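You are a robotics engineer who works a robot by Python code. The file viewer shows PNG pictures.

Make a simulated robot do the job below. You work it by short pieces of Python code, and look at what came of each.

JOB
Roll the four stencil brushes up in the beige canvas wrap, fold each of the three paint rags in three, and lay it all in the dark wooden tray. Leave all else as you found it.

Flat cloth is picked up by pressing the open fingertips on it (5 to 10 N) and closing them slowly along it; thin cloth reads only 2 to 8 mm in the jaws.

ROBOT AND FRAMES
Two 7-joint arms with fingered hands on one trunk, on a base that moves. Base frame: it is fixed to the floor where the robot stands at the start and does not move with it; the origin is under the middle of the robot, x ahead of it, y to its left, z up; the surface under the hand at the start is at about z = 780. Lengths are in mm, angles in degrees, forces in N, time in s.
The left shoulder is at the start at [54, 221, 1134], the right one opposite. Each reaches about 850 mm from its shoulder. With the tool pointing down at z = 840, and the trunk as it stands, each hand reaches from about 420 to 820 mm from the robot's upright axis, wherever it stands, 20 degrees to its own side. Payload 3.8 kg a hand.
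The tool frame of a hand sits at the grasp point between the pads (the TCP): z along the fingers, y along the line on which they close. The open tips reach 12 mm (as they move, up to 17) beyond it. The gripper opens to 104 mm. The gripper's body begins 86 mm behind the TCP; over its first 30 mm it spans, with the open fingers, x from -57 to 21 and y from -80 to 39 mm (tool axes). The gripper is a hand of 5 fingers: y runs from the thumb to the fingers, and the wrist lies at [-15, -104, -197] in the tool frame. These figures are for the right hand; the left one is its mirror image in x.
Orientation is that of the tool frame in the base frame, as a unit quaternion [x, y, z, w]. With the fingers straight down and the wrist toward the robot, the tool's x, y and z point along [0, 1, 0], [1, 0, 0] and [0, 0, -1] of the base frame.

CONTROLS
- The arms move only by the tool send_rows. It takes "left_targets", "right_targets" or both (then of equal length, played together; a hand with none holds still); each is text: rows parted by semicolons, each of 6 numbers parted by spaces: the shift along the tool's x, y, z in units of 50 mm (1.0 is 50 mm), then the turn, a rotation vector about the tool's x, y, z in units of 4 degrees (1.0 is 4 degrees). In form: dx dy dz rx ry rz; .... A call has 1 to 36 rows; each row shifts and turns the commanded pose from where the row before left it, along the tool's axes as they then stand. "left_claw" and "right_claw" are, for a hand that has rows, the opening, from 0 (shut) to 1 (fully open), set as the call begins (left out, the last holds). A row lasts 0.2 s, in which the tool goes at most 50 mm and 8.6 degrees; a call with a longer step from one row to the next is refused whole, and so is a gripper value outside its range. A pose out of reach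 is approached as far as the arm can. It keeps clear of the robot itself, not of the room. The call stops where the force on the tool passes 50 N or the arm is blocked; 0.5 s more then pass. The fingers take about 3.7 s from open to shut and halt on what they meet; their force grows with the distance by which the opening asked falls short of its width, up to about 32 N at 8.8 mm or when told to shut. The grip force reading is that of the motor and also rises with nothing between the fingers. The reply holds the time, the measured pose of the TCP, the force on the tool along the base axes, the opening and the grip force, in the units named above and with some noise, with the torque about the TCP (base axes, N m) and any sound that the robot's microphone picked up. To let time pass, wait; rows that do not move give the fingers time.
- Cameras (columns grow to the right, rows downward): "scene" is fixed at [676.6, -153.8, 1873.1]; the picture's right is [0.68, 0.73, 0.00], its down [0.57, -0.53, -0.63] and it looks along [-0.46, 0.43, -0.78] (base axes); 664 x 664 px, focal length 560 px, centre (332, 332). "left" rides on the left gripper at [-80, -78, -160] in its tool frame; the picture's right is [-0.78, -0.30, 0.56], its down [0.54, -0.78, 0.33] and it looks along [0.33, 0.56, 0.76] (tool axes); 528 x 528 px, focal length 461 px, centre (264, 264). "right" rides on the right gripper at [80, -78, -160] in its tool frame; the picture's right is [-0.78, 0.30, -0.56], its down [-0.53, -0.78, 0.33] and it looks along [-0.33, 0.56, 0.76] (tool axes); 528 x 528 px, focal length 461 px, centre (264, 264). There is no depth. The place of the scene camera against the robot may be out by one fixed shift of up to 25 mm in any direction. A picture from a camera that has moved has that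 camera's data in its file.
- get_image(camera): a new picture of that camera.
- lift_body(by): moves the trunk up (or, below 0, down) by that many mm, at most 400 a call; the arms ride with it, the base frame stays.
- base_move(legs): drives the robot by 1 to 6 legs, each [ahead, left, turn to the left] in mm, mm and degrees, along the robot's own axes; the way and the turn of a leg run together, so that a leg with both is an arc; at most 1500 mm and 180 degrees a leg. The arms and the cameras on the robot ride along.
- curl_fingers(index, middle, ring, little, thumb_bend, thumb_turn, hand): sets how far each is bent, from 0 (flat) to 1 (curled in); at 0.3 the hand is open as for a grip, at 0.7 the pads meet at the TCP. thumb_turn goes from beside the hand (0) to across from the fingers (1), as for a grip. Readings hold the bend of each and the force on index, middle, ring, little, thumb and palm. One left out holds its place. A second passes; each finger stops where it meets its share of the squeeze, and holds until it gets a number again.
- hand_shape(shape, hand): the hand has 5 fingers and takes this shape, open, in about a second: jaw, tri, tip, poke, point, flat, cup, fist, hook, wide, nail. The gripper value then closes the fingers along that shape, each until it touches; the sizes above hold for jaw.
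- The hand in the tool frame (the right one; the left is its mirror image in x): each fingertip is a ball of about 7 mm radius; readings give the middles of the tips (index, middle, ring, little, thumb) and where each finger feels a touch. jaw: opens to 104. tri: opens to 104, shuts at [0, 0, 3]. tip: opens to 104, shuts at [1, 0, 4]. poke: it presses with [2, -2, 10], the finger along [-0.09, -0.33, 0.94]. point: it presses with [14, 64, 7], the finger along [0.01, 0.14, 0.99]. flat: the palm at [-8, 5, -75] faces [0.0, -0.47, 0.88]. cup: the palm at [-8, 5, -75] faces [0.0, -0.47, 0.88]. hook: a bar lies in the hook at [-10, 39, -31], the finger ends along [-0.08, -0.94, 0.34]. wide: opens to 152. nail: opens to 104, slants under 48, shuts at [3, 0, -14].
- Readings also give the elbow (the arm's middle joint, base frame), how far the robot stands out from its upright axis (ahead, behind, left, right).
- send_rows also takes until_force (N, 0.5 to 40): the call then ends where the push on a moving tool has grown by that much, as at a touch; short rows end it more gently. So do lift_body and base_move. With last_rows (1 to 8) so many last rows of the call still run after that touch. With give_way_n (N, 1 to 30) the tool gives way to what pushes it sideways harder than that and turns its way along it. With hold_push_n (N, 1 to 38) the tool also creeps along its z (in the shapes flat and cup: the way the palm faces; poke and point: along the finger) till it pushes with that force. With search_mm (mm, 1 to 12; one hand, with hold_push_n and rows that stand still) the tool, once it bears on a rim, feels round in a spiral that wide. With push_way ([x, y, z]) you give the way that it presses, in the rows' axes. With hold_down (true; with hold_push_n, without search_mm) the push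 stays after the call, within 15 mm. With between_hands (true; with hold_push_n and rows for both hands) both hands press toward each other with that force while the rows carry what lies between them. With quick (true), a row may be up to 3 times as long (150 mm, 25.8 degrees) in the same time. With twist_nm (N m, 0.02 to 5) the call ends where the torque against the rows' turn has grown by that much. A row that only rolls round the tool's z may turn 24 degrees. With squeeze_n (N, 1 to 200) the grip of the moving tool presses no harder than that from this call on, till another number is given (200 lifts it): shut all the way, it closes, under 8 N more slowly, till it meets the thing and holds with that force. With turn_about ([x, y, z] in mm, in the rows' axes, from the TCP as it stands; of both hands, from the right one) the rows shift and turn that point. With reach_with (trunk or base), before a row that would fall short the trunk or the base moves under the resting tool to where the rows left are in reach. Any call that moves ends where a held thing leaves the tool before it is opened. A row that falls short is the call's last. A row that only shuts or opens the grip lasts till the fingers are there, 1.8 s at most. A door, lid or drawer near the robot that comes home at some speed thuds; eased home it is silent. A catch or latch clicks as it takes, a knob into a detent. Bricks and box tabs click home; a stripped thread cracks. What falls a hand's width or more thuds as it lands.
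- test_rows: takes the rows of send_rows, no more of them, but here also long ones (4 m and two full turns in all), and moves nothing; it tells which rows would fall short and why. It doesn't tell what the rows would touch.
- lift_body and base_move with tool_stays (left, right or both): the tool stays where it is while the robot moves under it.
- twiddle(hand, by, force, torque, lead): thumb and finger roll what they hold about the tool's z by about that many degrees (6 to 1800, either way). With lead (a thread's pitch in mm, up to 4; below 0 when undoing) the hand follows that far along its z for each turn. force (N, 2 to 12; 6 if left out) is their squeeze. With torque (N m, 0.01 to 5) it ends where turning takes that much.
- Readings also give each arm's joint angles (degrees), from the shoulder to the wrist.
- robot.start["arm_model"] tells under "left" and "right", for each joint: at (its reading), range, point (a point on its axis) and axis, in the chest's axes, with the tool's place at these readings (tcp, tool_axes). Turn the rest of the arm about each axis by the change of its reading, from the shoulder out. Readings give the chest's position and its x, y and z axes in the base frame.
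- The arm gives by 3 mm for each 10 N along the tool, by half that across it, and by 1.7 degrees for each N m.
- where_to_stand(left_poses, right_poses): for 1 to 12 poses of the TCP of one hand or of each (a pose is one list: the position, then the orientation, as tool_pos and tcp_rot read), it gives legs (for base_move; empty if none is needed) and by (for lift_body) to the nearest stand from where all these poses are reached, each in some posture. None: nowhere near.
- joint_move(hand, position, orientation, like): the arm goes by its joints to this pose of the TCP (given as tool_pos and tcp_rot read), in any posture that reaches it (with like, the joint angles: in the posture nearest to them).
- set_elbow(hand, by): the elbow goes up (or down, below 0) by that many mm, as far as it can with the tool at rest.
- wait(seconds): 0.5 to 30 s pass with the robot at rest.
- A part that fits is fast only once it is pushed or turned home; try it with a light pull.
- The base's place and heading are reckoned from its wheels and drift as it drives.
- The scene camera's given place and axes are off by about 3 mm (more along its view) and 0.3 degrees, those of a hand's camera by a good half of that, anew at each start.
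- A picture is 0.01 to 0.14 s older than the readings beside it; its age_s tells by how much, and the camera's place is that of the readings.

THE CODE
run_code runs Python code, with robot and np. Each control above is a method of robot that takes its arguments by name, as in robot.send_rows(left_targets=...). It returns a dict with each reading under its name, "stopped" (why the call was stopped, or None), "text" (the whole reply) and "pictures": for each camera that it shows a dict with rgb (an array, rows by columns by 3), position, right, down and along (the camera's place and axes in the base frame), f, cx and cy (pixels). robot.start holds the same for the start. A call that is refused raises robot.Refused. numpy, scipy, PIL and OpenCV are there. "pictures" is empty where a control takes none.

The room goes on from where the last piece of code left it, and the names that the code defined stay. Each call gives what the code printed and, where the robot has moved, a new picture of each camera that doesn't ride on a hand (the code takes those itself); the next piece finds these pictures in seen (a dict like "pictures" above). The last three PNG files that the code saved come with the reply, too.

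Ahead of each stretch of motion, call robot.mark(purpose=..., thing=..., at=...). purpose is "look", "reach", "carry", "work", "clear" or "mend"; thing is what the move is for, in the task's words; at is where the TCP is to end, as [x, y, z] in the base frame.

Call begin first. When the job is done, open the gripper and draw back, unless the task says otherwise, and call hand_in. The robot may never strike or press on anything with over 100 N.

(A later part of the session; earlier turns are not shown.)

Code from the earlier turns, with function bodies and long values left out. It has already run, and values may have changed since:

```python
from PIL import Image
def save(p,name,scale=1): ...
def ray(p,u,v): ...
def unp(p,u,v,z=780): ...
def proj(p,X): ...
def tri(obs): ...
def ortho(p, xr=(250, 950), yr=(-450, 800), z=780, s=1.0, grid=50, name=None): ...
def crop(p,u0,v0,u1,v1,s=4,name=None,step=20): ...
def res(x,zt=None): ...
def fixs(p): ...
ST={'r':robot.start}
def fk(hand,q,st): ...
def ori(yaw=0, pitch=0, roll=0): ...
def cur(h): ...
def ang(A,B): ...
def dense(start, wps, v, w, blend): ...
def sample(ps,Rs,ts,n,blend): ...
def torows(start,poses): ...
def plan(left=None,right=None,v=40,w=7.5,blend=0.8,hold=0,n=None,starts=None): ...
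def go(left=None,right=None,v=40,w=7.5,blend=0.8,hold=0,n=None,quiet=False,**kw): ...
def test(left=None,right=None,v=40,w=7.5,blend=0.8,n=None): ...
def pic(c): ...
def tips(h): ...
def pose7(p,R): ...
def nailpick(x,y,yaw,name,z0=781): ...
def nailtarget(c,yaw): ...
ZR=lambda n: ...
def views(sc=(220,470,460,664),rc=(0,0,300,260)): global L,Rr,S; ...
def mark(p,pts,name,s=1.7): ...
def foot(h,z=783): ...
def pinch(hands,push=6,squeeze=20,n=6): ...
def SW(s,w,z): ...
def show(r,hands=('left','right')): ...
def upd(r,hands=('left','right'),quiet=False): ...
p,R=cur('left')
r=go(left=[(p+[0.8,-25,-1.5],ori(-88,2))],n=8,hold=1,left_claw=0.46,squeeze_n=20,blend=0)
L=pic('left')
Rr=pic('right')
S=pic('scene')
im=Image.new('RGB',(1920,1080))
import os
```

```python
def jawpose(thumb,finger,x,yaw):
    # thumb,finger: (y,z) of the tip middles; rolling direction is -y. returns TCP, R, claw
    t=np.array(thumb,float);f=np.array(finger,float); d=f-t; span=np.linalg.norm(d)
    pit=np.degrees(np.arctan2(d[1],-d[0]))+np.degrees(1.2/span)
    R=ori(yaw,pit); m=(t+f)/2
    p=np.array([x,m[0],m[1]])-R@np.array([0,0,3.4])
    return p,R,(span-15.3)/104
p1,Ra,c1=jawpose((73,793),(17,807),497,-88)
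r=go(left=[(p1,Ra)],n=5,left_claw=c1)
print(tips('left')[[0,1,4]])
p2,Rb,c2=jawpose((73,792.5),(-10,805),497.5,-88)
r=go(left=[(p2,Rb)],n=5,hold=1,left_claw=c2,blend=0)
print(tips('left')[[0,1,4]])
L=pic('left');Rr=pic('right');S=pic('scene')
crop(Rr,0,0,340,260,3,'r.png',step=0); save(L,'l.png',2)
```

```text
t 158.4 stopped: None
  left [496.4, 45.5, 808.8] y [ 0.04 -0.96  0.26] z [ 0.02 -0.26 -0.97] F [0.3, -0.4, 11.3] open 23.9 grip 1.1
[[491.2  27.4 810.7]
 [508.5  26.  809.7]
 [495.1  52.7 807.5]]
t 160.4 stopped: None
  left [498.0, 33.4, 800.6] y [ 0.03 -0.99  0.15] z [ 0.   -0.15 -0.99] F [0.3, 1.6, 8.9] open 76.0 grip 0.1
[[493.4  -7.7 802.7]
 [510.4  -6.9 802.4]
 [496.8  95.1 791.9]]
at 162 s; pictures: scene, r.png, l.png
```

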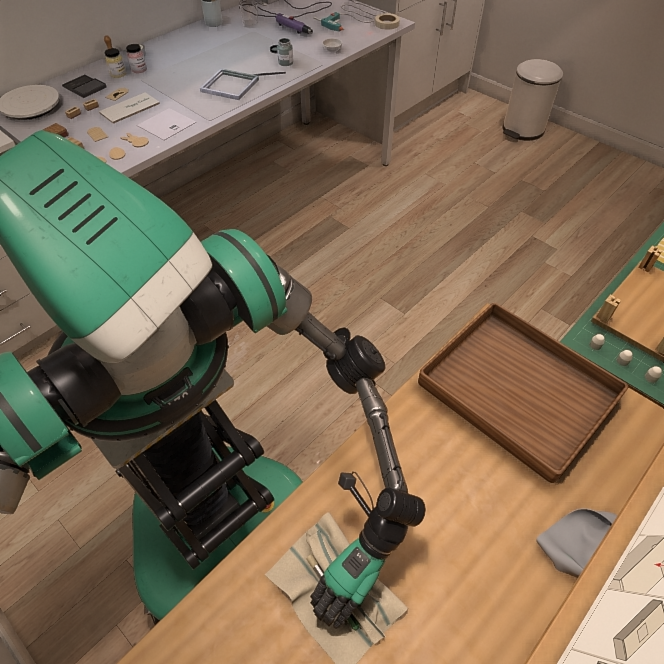

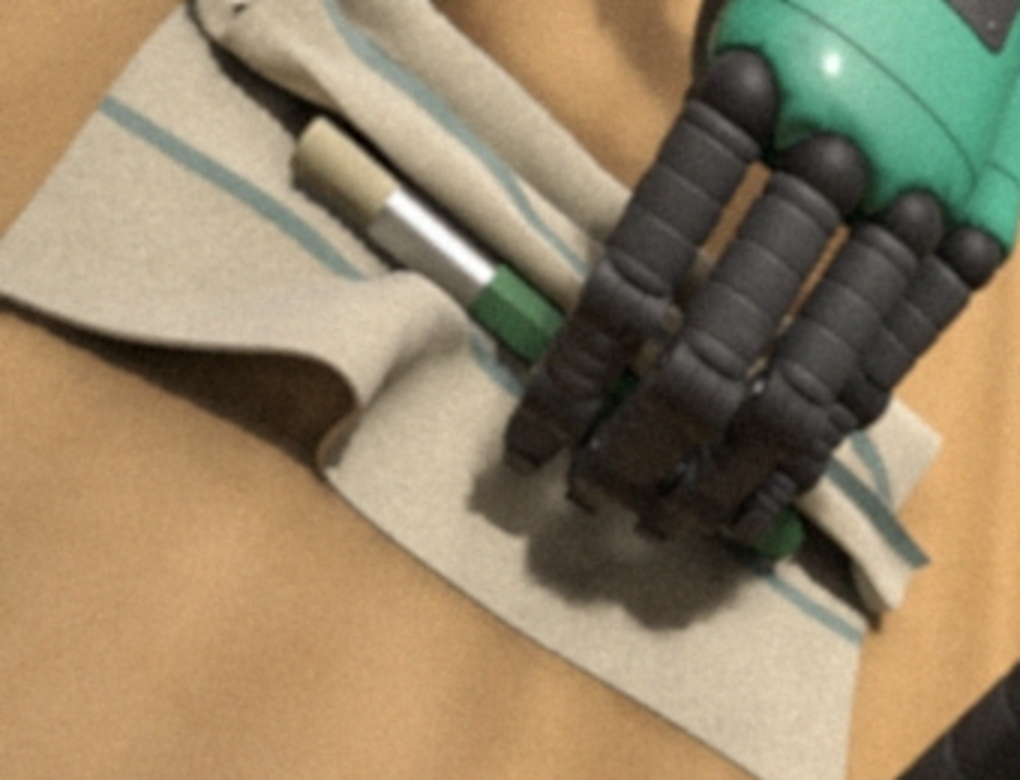

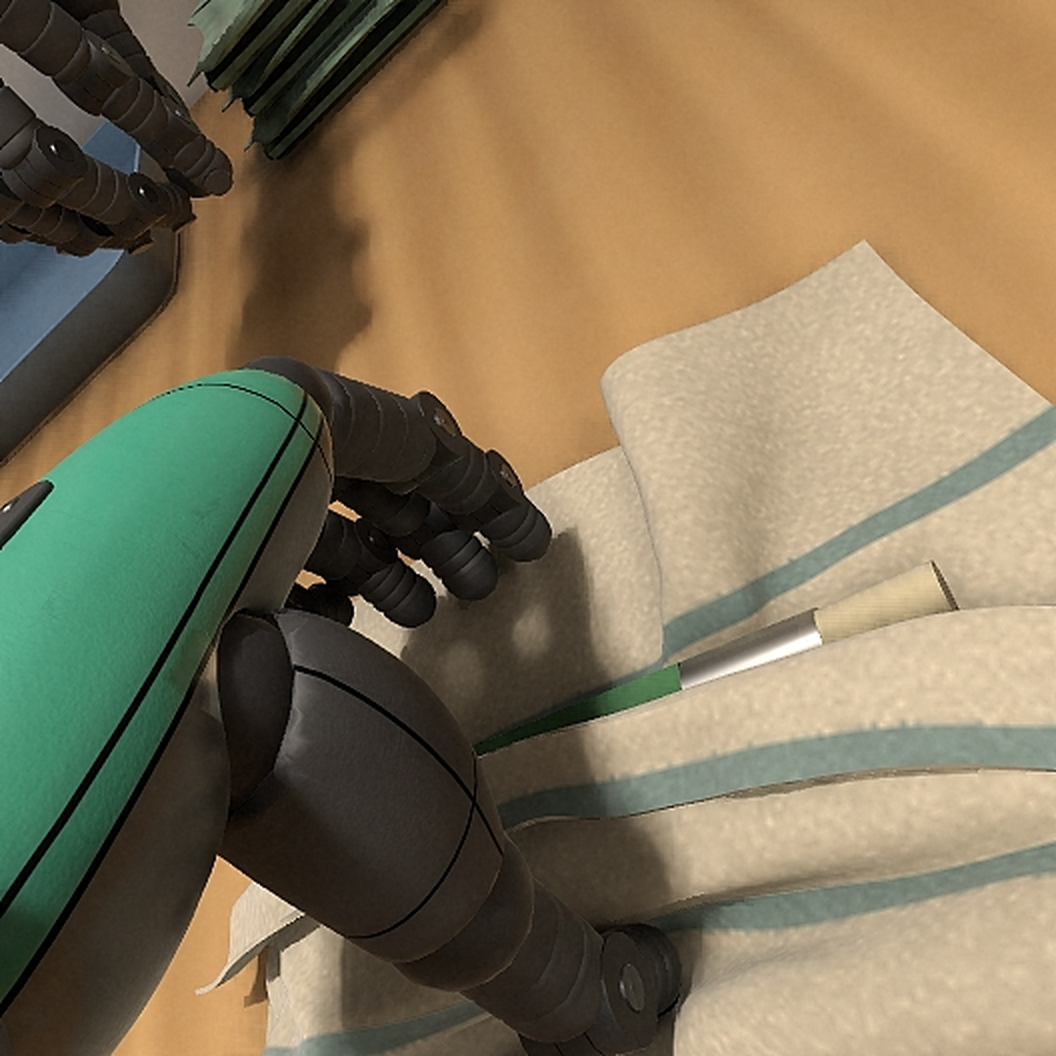

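```python
robot.mark(purpose='clear',thing='canvas wrap',at=[600,190,880])
p,R=cur('left')
r=go(left=[(p+[0,0,45],R,12),((600,190,890),ori(-88,0))],v=30,left_claw=0.3)
L=pic('left');Rr=pic('right');S=pic('scene')
save(Rr,'r.png',1.7); save(L,'l.png',2); ortho(S,xr=(340,680),yr=(-130,190),z=790,s=3,name='o2.png',grid=25)
```

```text
t 165.1 stopped: None
  left [599.9, 190.2, 884.5] y [ 0.04 -1.    0.01] z [ 0.   -0.01 -1.  ] F [0.5, -0.4, 0.4] open 33.2 grip 0.1
at 165 s; pictures: scene, r.png, l.png, o2.png
```

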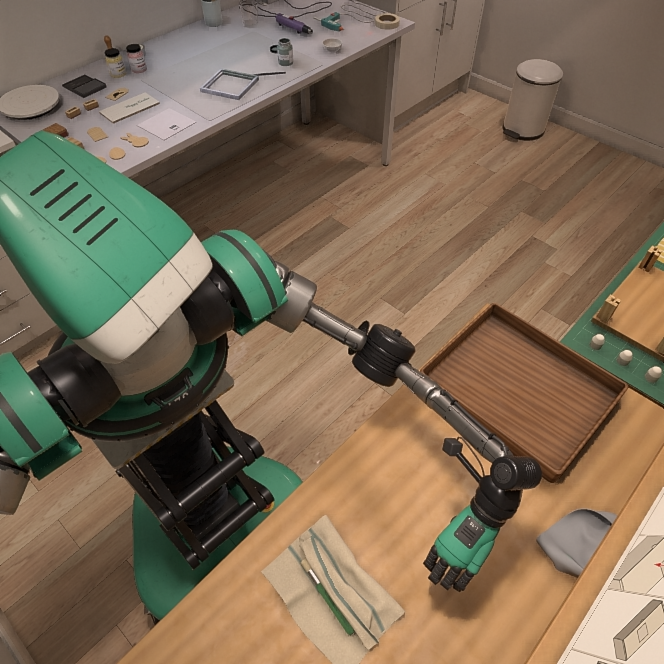

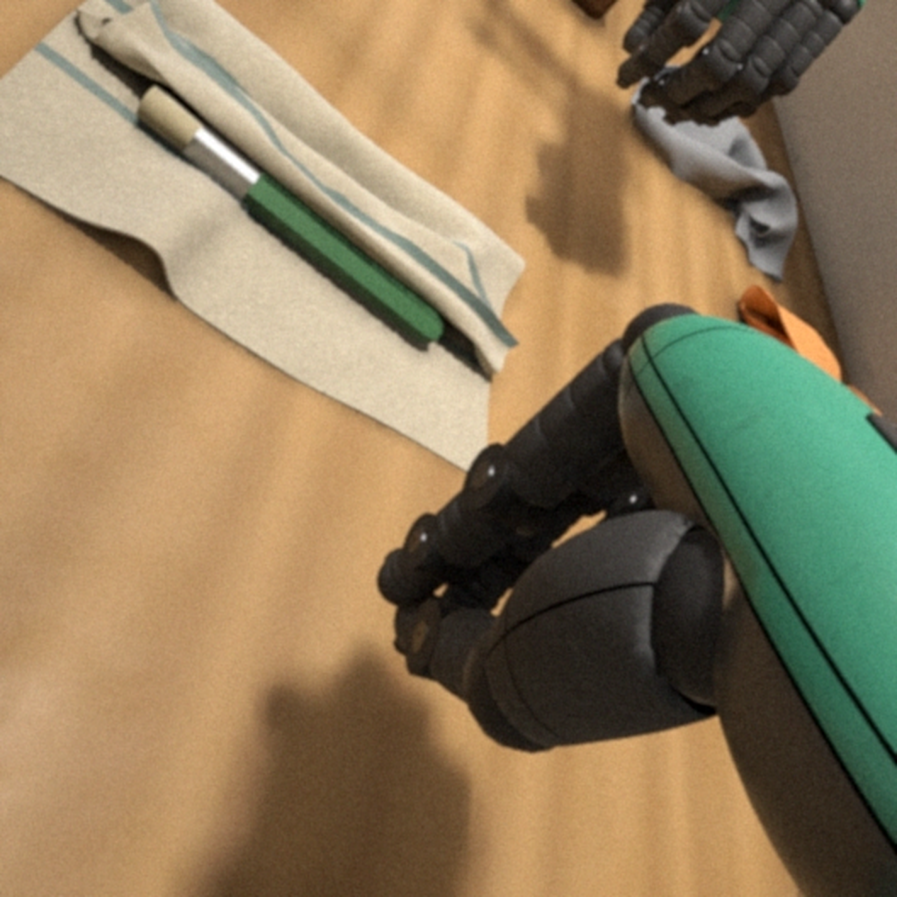

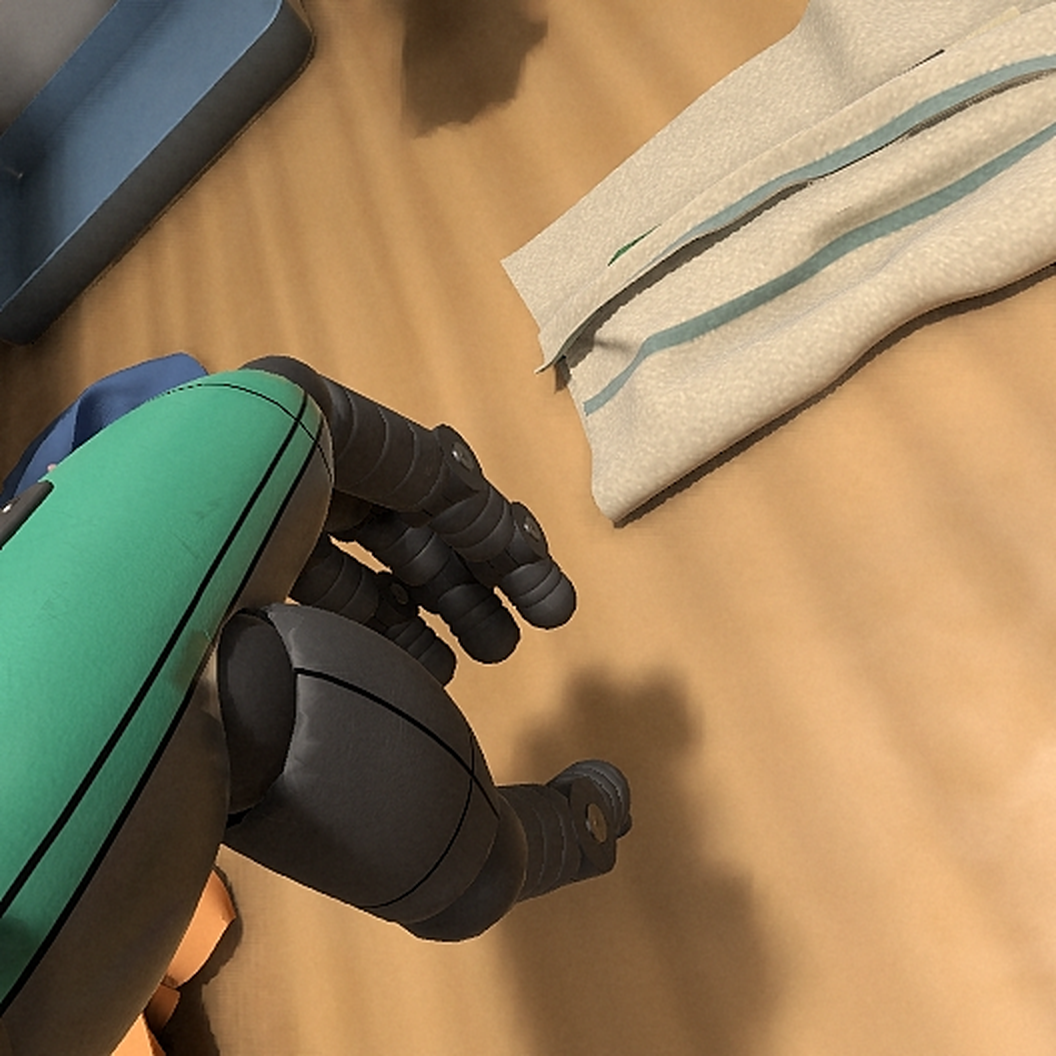

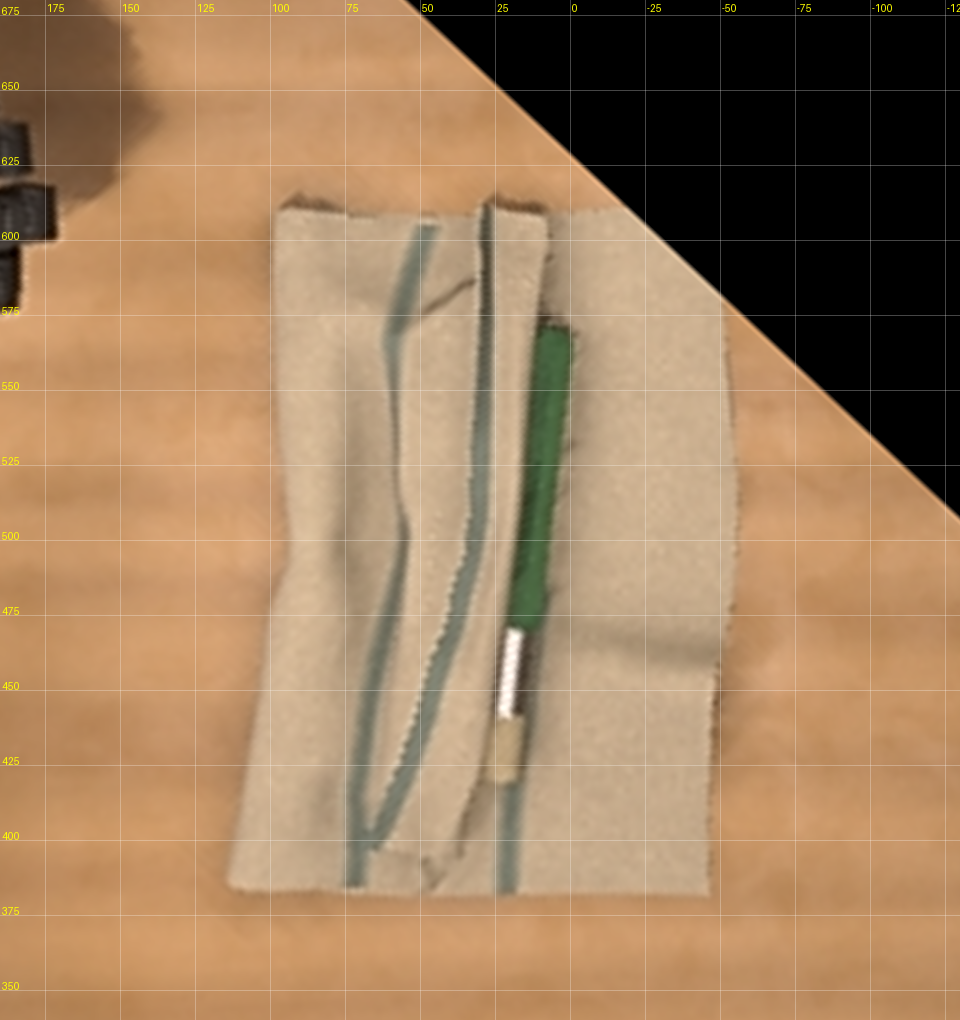

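```python
crop(S,285,505,425,665,7,'s.png',step=10)
crop(Rr,30,0,130,60,9,'r.png',step=10)
crop(L,240,110,360,270,7,'l.png',step=10)
```

```text
at 165 s; pictures: s.png, r.png, l.png
```

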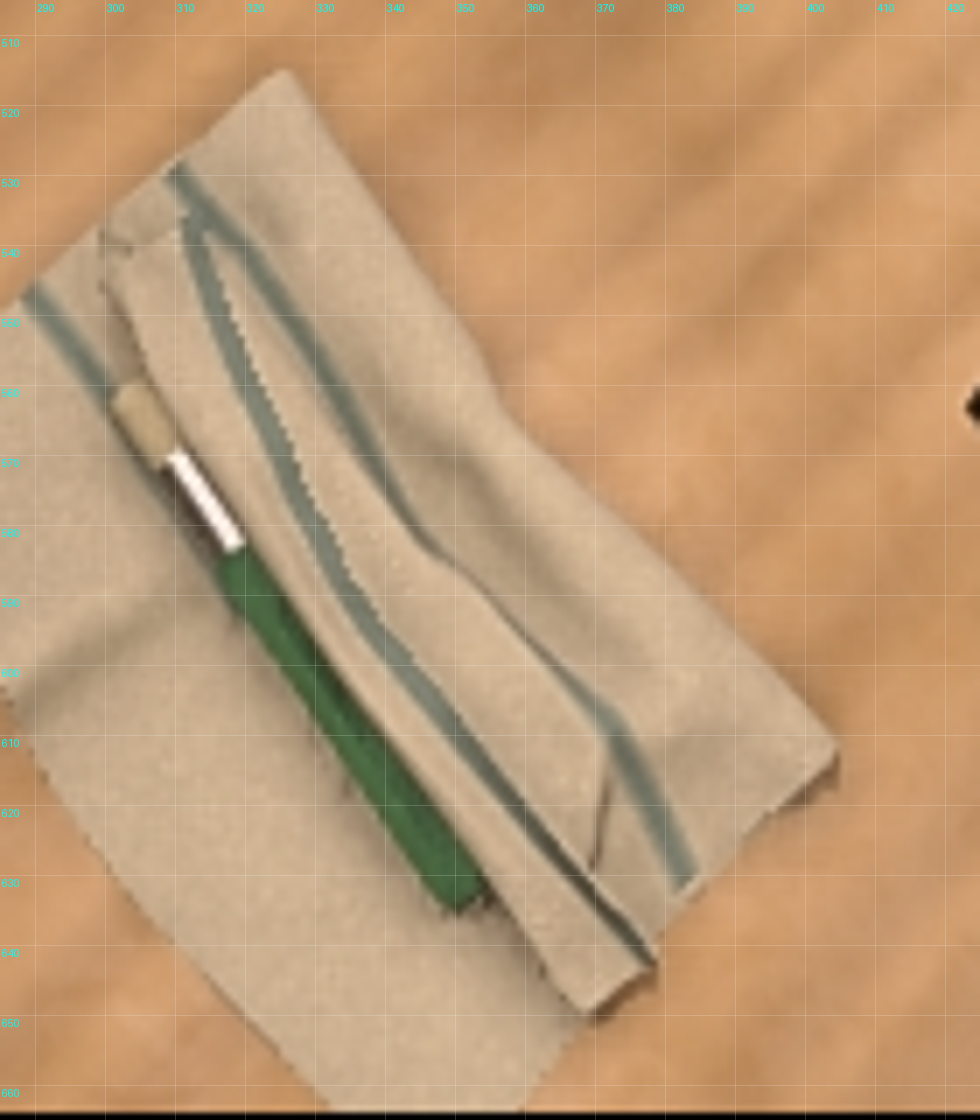

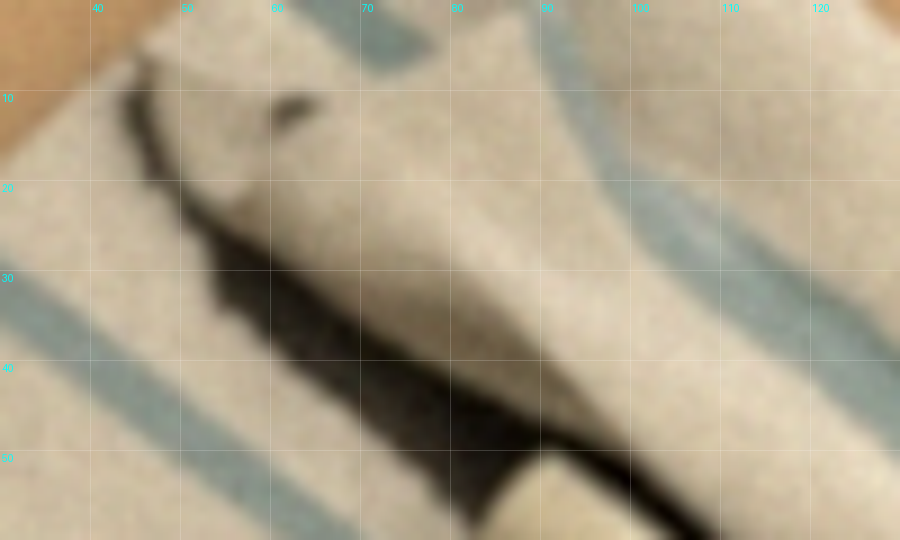

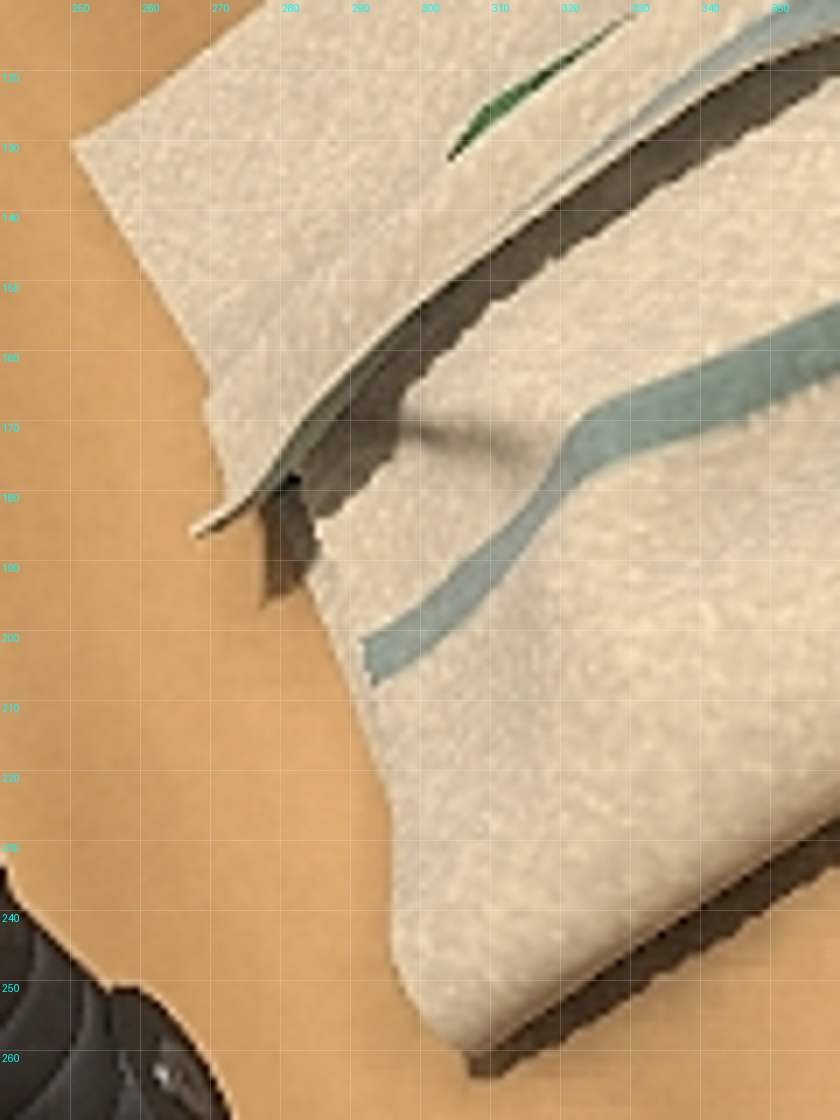

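```python
print(tri([(S,379,642),(L,267.3,186)]))
print(tri([(S,379,642),(Rr,517/1.7,343/1.7)]))
print(tri([(S,311.5,537),(Rr,89,1)]))
print('stripe1 far end',tri([(S,383,631),(L,292.5,204.5)]))
print('far right corner',unp(L,250,130.5,783))
```

```text
(array([611.09073694,  27.74178753, 798.72691793]), [array([-0.8, -0.3]), array([-1.2,  1.5])])
(array([609.34025649,  31.7474913 , 787.74671923]), [array([-0.3, -1.7]), array([1.4, 2.8])])
(array([396.73659108,  62.70101802, 799.30691161]), [array([-1.4, -1.6]), array([4.5, 5. ])])
stripe1 far end (array([602.52876958,  47.05372592, 786.75775326]), [array([-1.1, -0.5]), array([-1.8,  2.1])])
far right corner [612.56656029 -56.09218808 783.        ]
at 165 s; pictures: none, as the robot has not moved
```

```python
robot.mark(purpose='mend',thing='canvas wrap: open the hemmed flap by its corners',at=[606,22,803])
upd(robot.hand_shape(shape='tip',hand='left'),quiet=True); upd(robot.hand_shape(shape='tip',hand='right'),quiet=True)
RL=ori(-88,1); RR=ori(0,1)
r=go(left=[((606,40,850),RL),((606,23,828),RL,10)],right=[((450,-20,870),ori(35,0)),((393,58,845),RR),((393,58,826),RR,10)],v=20,left_claw=0.22,right_claw=0.22,hold=1)
print(r['left_fingertips'],r['right_fingertips'])
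L=pic('left');Rr=pic('right');S=pic('scene')
def foot(h,z=783,idx=(0,4)): 
    t=tips(h)[list(idx)].copy(); t[:,2]=z; return t
mark(L,foot('left',797),'l.png',2);mark(Rr,foot('right',792),'r.png',2)
```

```text
t 171.3 stopped: None
  left [606.2, 22.4, 827.3] y [ 0.04 -1.    0.02] z [-0.   -0.02 -1.  ] F [0.4, -0.4, 0.4] open 23.1 grip 0.1
  right [392.3, 58.4, 825.9] y [1.   0.   0.02] z [ 0.02  0.   -1.  ] F [0.0, 0.2, -0.1] open 20.5 grip 0.0
[[-0.2, 18.6, 4.5], [8.9, -4.0, -45.5], [25.0, -7.4, -55.2], [36.8, -7.6, -62.3], [-0.5, -18.6, 3.2]] [[-0.6, 19.2, 4.1], [-9.3, -4.0, -47.1], [-24.7, -6.6, -55.9], [-35.7, -7.8, -62.0], [0.1, -19.8, 3.7]]
at 171 s; pictures: scene, l.png, r.png
```

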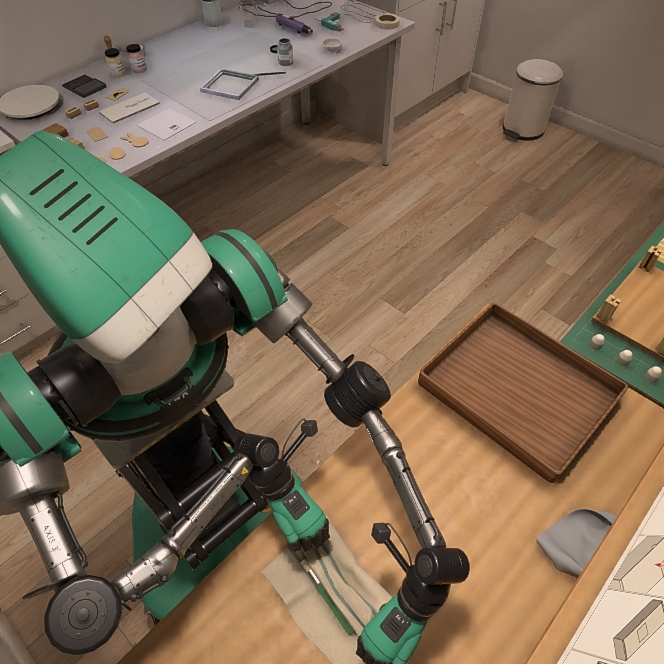

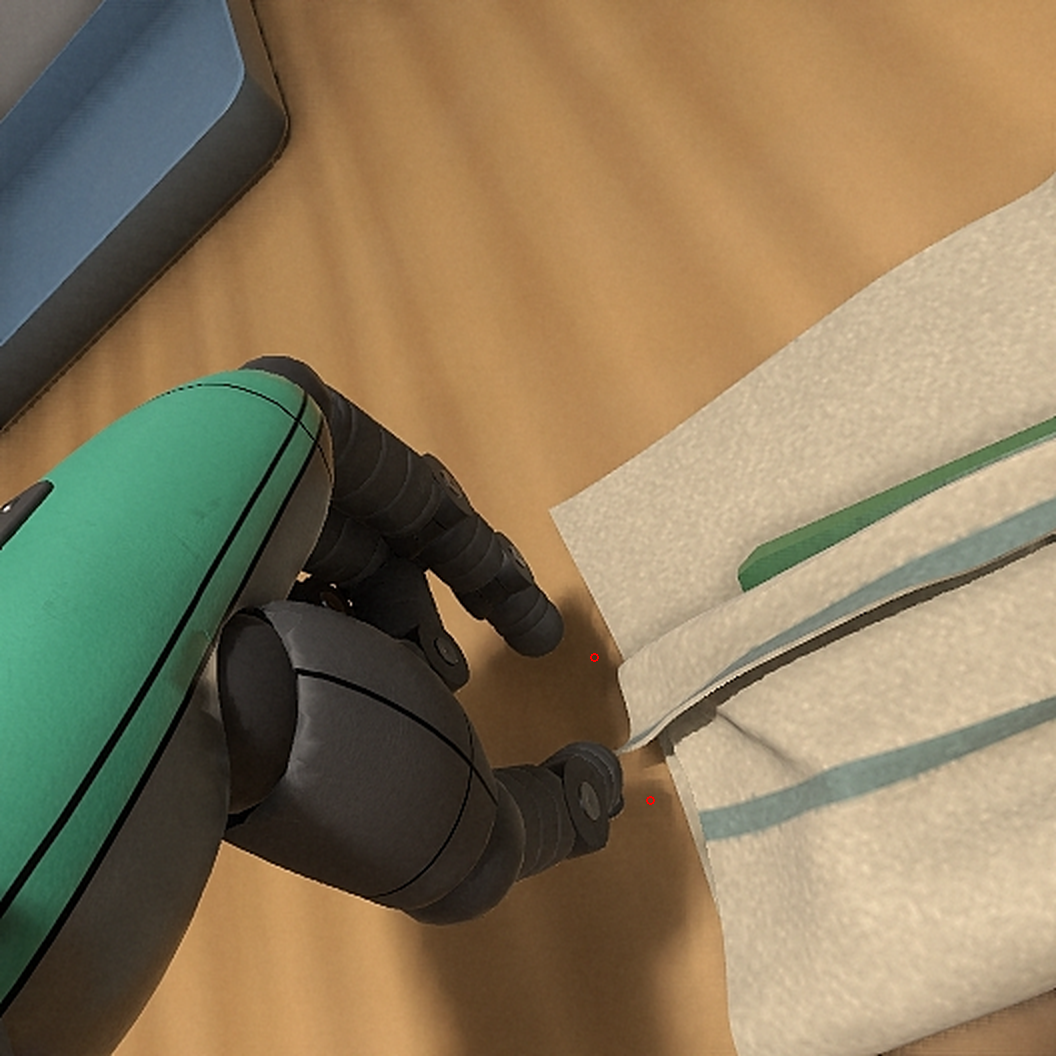

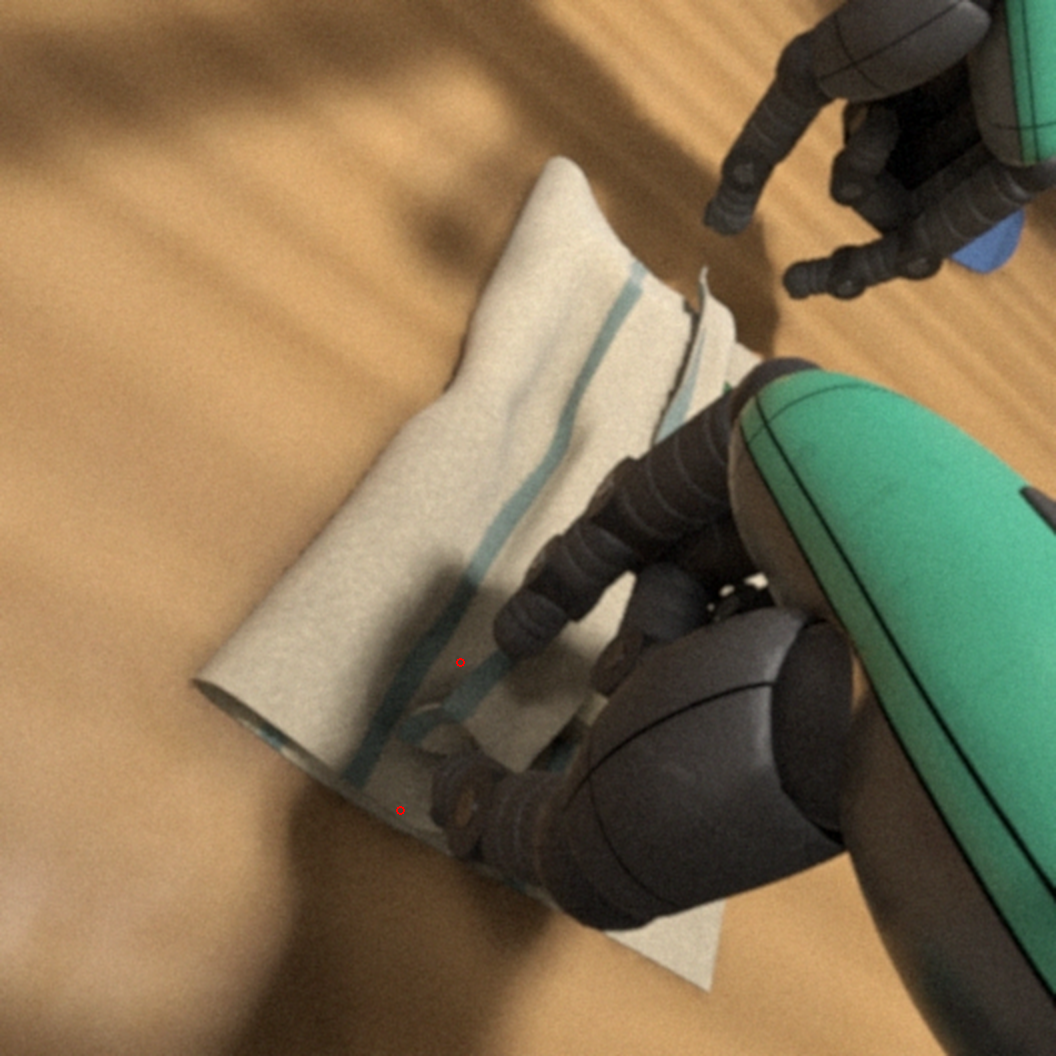

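```python
print(unp(L,613/2,752/2,798.7),unp(Rr,445/2,708/2,794))
r=go(left=[((602,25,801),RL)],right=[((393,56,797),RR)],v=8)
r=go(left=[((602,25,801),RL)],right=[((393,56,797),RR)],n=1,hold=5,left_claw=0,right_claw=0,squeeze_n=20)
print(r['left_fingertips'],r['right_fingertips'])
r=go(left=[((603,45,835),RL)],right=[((390,70,830),RR)],v=8)
L=pic('left');Rr=pic('right');S=pic('scene')
save(L,'l.png',1.7);save(Rr,'r.png',2)
```

```text
[609.10264469  27.69537349 798.7       ] [398.14166157  58.16823989 794.        ]
t 172.8 stopped: None
  left [602.5, 25.5, 801.4] y [ 0.04 -1.    0.02] z [ 0.   -0.02 -1.  ] F [0.4, -0.3, 0.2] open 23.1 grip 0.1
  right [393.7, 56.1, 797.3] y [1.   0.   0.02] z [ 0.02  0.   -1.  ] F [-0.2, 0.4, 0.3] open 21.4 grip 0.0
t 174.4 stopped: None
  left [602.0, 24.6, 801.1] y [ 0.04 -1.    0.02] z [ 0.   -0.02 -1.  ] F [0.4, -0.24, 0.18] open 0.0 grip 15.0
  right [393.8, 56.1, 797.0] y [1.   0.   0.02] z [ 0.02  0.   -1.  ] F [-0.04, 0.31, 0.22] open 0.0 grip 20.1
[[-2.0, 5.5, 4.7], [9.0, -4.0, -46.4], [25.0, -7.4, -55.2], [36.8, -7.6, -62.3], [-0.4, -7.5, 3.7]] [[2.7, 5.5, 4.7], [-9.4, -4.0, -48.0], [-24.7, -6.6, -55.9], [-35.7, -7.8, -62.0], [0.1, -7.1, 4.5]]
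t 176.2 stopped: None
  left [602.9, 45.8, 834.6] y [ 0.04 -1.    0.02] z [-0.01 -0.02 -1.  ] F [0.6, -0.5, 0.0] open 0.0 grip 20.0
  right [389.5, 70.1, 829.8] y [1.   0.   0.02] z [ 0.02  0.   -1.  ] F [-0.1, 0.1, -0.2] open 0.0 grip 19.6
at 176 s; pictures: scene, l.png, r.png
```

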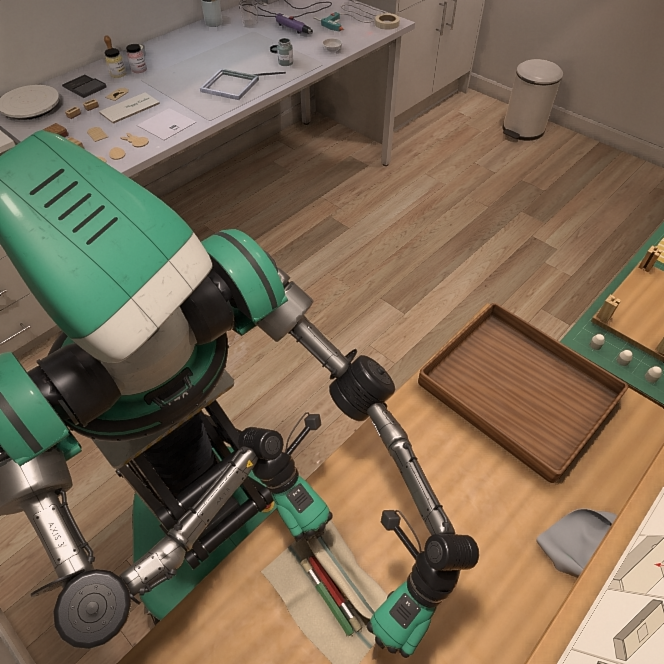

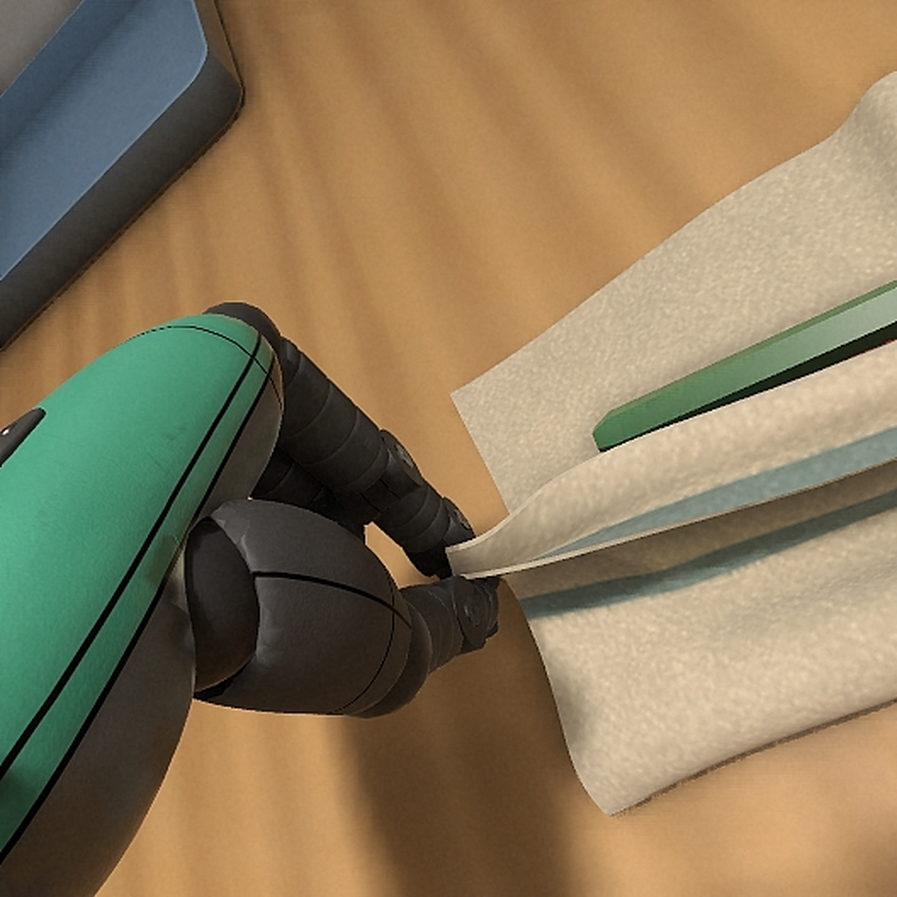

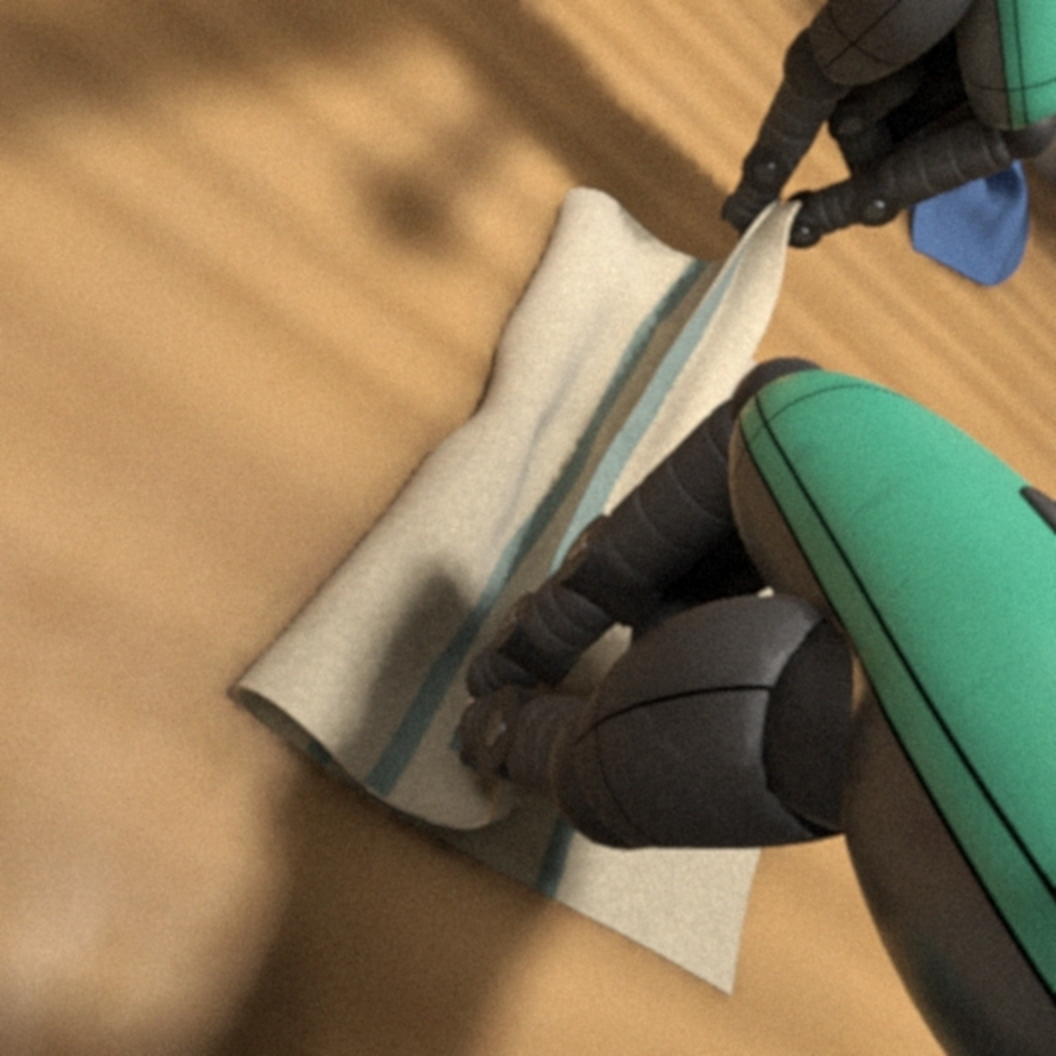

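```python
wl=[((603,110,868),RL),((603,175,840),RL),((603,208,803),RL)]
wr=[((389,125,862),ori(5,1)),((389,188,834),ori(12,1)),((389,222,798),ori(15,1))]
t=test(left=wl,right=wr,v=14)
if 'every row' in t['text']:
    r=go(left=wl,right=wr,v=14)
L=pic('left');Rr=pic('right');S=pic('scene')
save(L,'l.png',1.7);save(Rr,'r.png',1.7); ortho(S,xr=(340,680),yr=(-100,280),z=785,s=2.6,name='o2.png',grid=25)
```

```text
every row is in reach
left fingertips at the last pose, as now bent (base frame): [[602.0, 202.0, 800.0], [612.0, 211.0, 862.0], [628.0, 214.0, 869.0], [640.0, 215.0, 874.0], [605.0, 210.0, 801.0]]
right fingertips at the last pose, as now bent (base frame): [[394.0, 225.0, 794.0], [389.0, 212.0, 858.0], [390.0, 196.0, 864.0], [393.0, 184.0, 868.0], [384.0, 219.0, 794.0]]
t 179.7 stopped: None
  left [603.6, 207.3, 803.2] y [ 0.03 -1.    0.02] z [ 0.01 -0.02 -1.  ] F [0.5, -0.2, 0.4] open 0.0 grip 20.2
  right [389.9, 222.1, 798.5] y [0.97 0.26 0.02] z [ 0.02  0.01 -1.  ] F [0.1, 0.1, 0.0] open 0.0 grip 19.9
at 180 s; pictures: scene, l.png, r.png, o2.png
```

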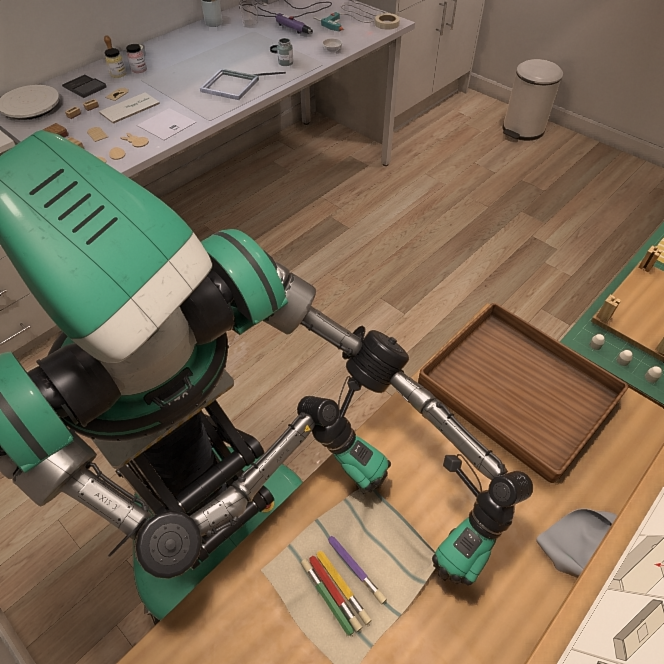

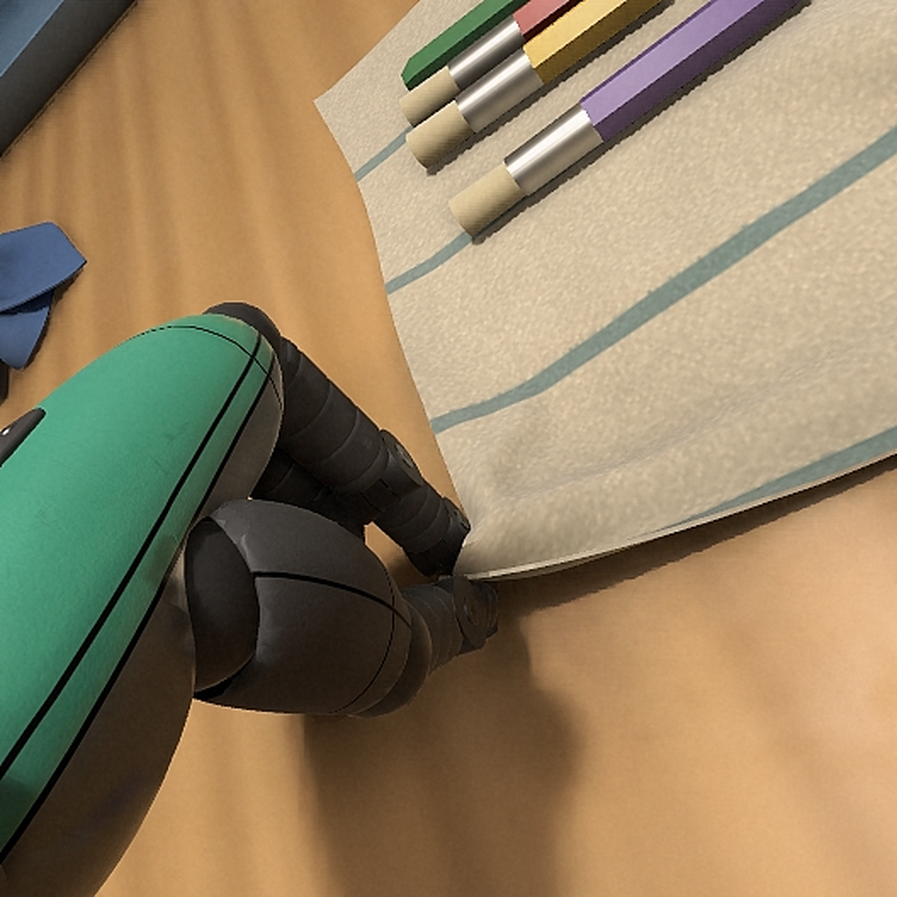

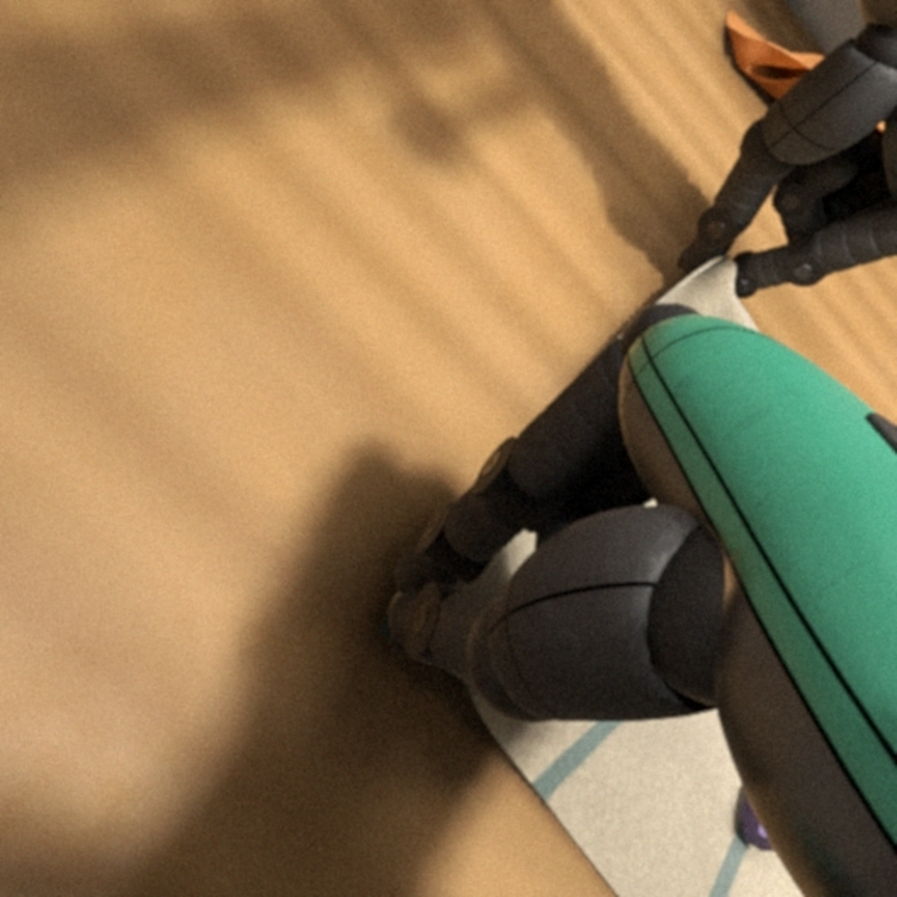

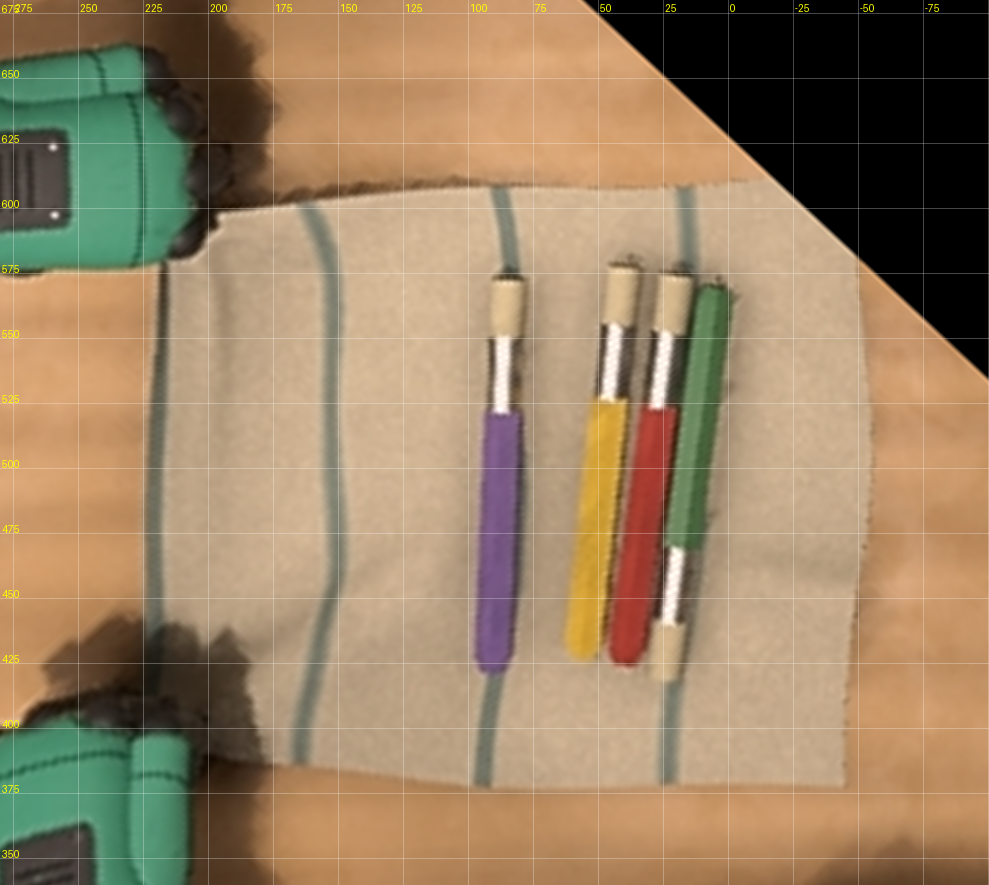

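```python
robot.mark(purpose='clear',thing='canvas wrap',at=[560,150,850])
pl,Rl=cur('left');pr,Rr_=cur('right')
r=go(left=[(pl+[0,2,-2],Rl)],right=[(pr+[0,2,-2],Rr_)],n=2,hold=1,left_claw=0.22,right_claw=0.22,quiet=True)
r=go(left=[(pl+[0,2,40],Rl,14),((520,110,850),ori(-92))],right=[(pr+[0,2,45],Rr_,14),((400,50,870),ori(15)),((500,-170,870),ori(10))],v=35)
robot.mark(purpose='reach',thing='purple stencil brush',at=[500,88,778])
upd(robot.hand_shape(shape='nail',hand='left'),quiet=True)
r=go(left=[((501,88,812),ori(-92))],n=8,hold=4,left_claw=0.24)
L=pic('left');Rr=pic('right');S=pic('scene')
save(L,'l.png',2); ortho(S,xr=(340,680),yr=(-100,280),z=785,s=2.6,name='o2.png',grid=25)
```

```text
t 184.7 stopped: None
  left [520.0, 109.7, 850.3] y [-0.03 -1.   -0.  ] z [-0.  0. -1.] F [0.8, 0.3, -0.1] open 22.6 grip 0.1
  right [499.5, -170.4, 869.3] y [ 0.99  0.17 -0.  ] z [-0.  0. -1.] F [-0.4, 0.4, -0.1] open 22.2 grip 0.0
t 188.1 stopped: None
  left [501.2, 88.7, 811.8] y [-0.03 -1.   -0.  ] z [-0.  0. -1.] F [0.47, -0.13, 0.31] open 25.5 grip 0.0
at 188 s; pictures: scene, l.png, o2.png
```

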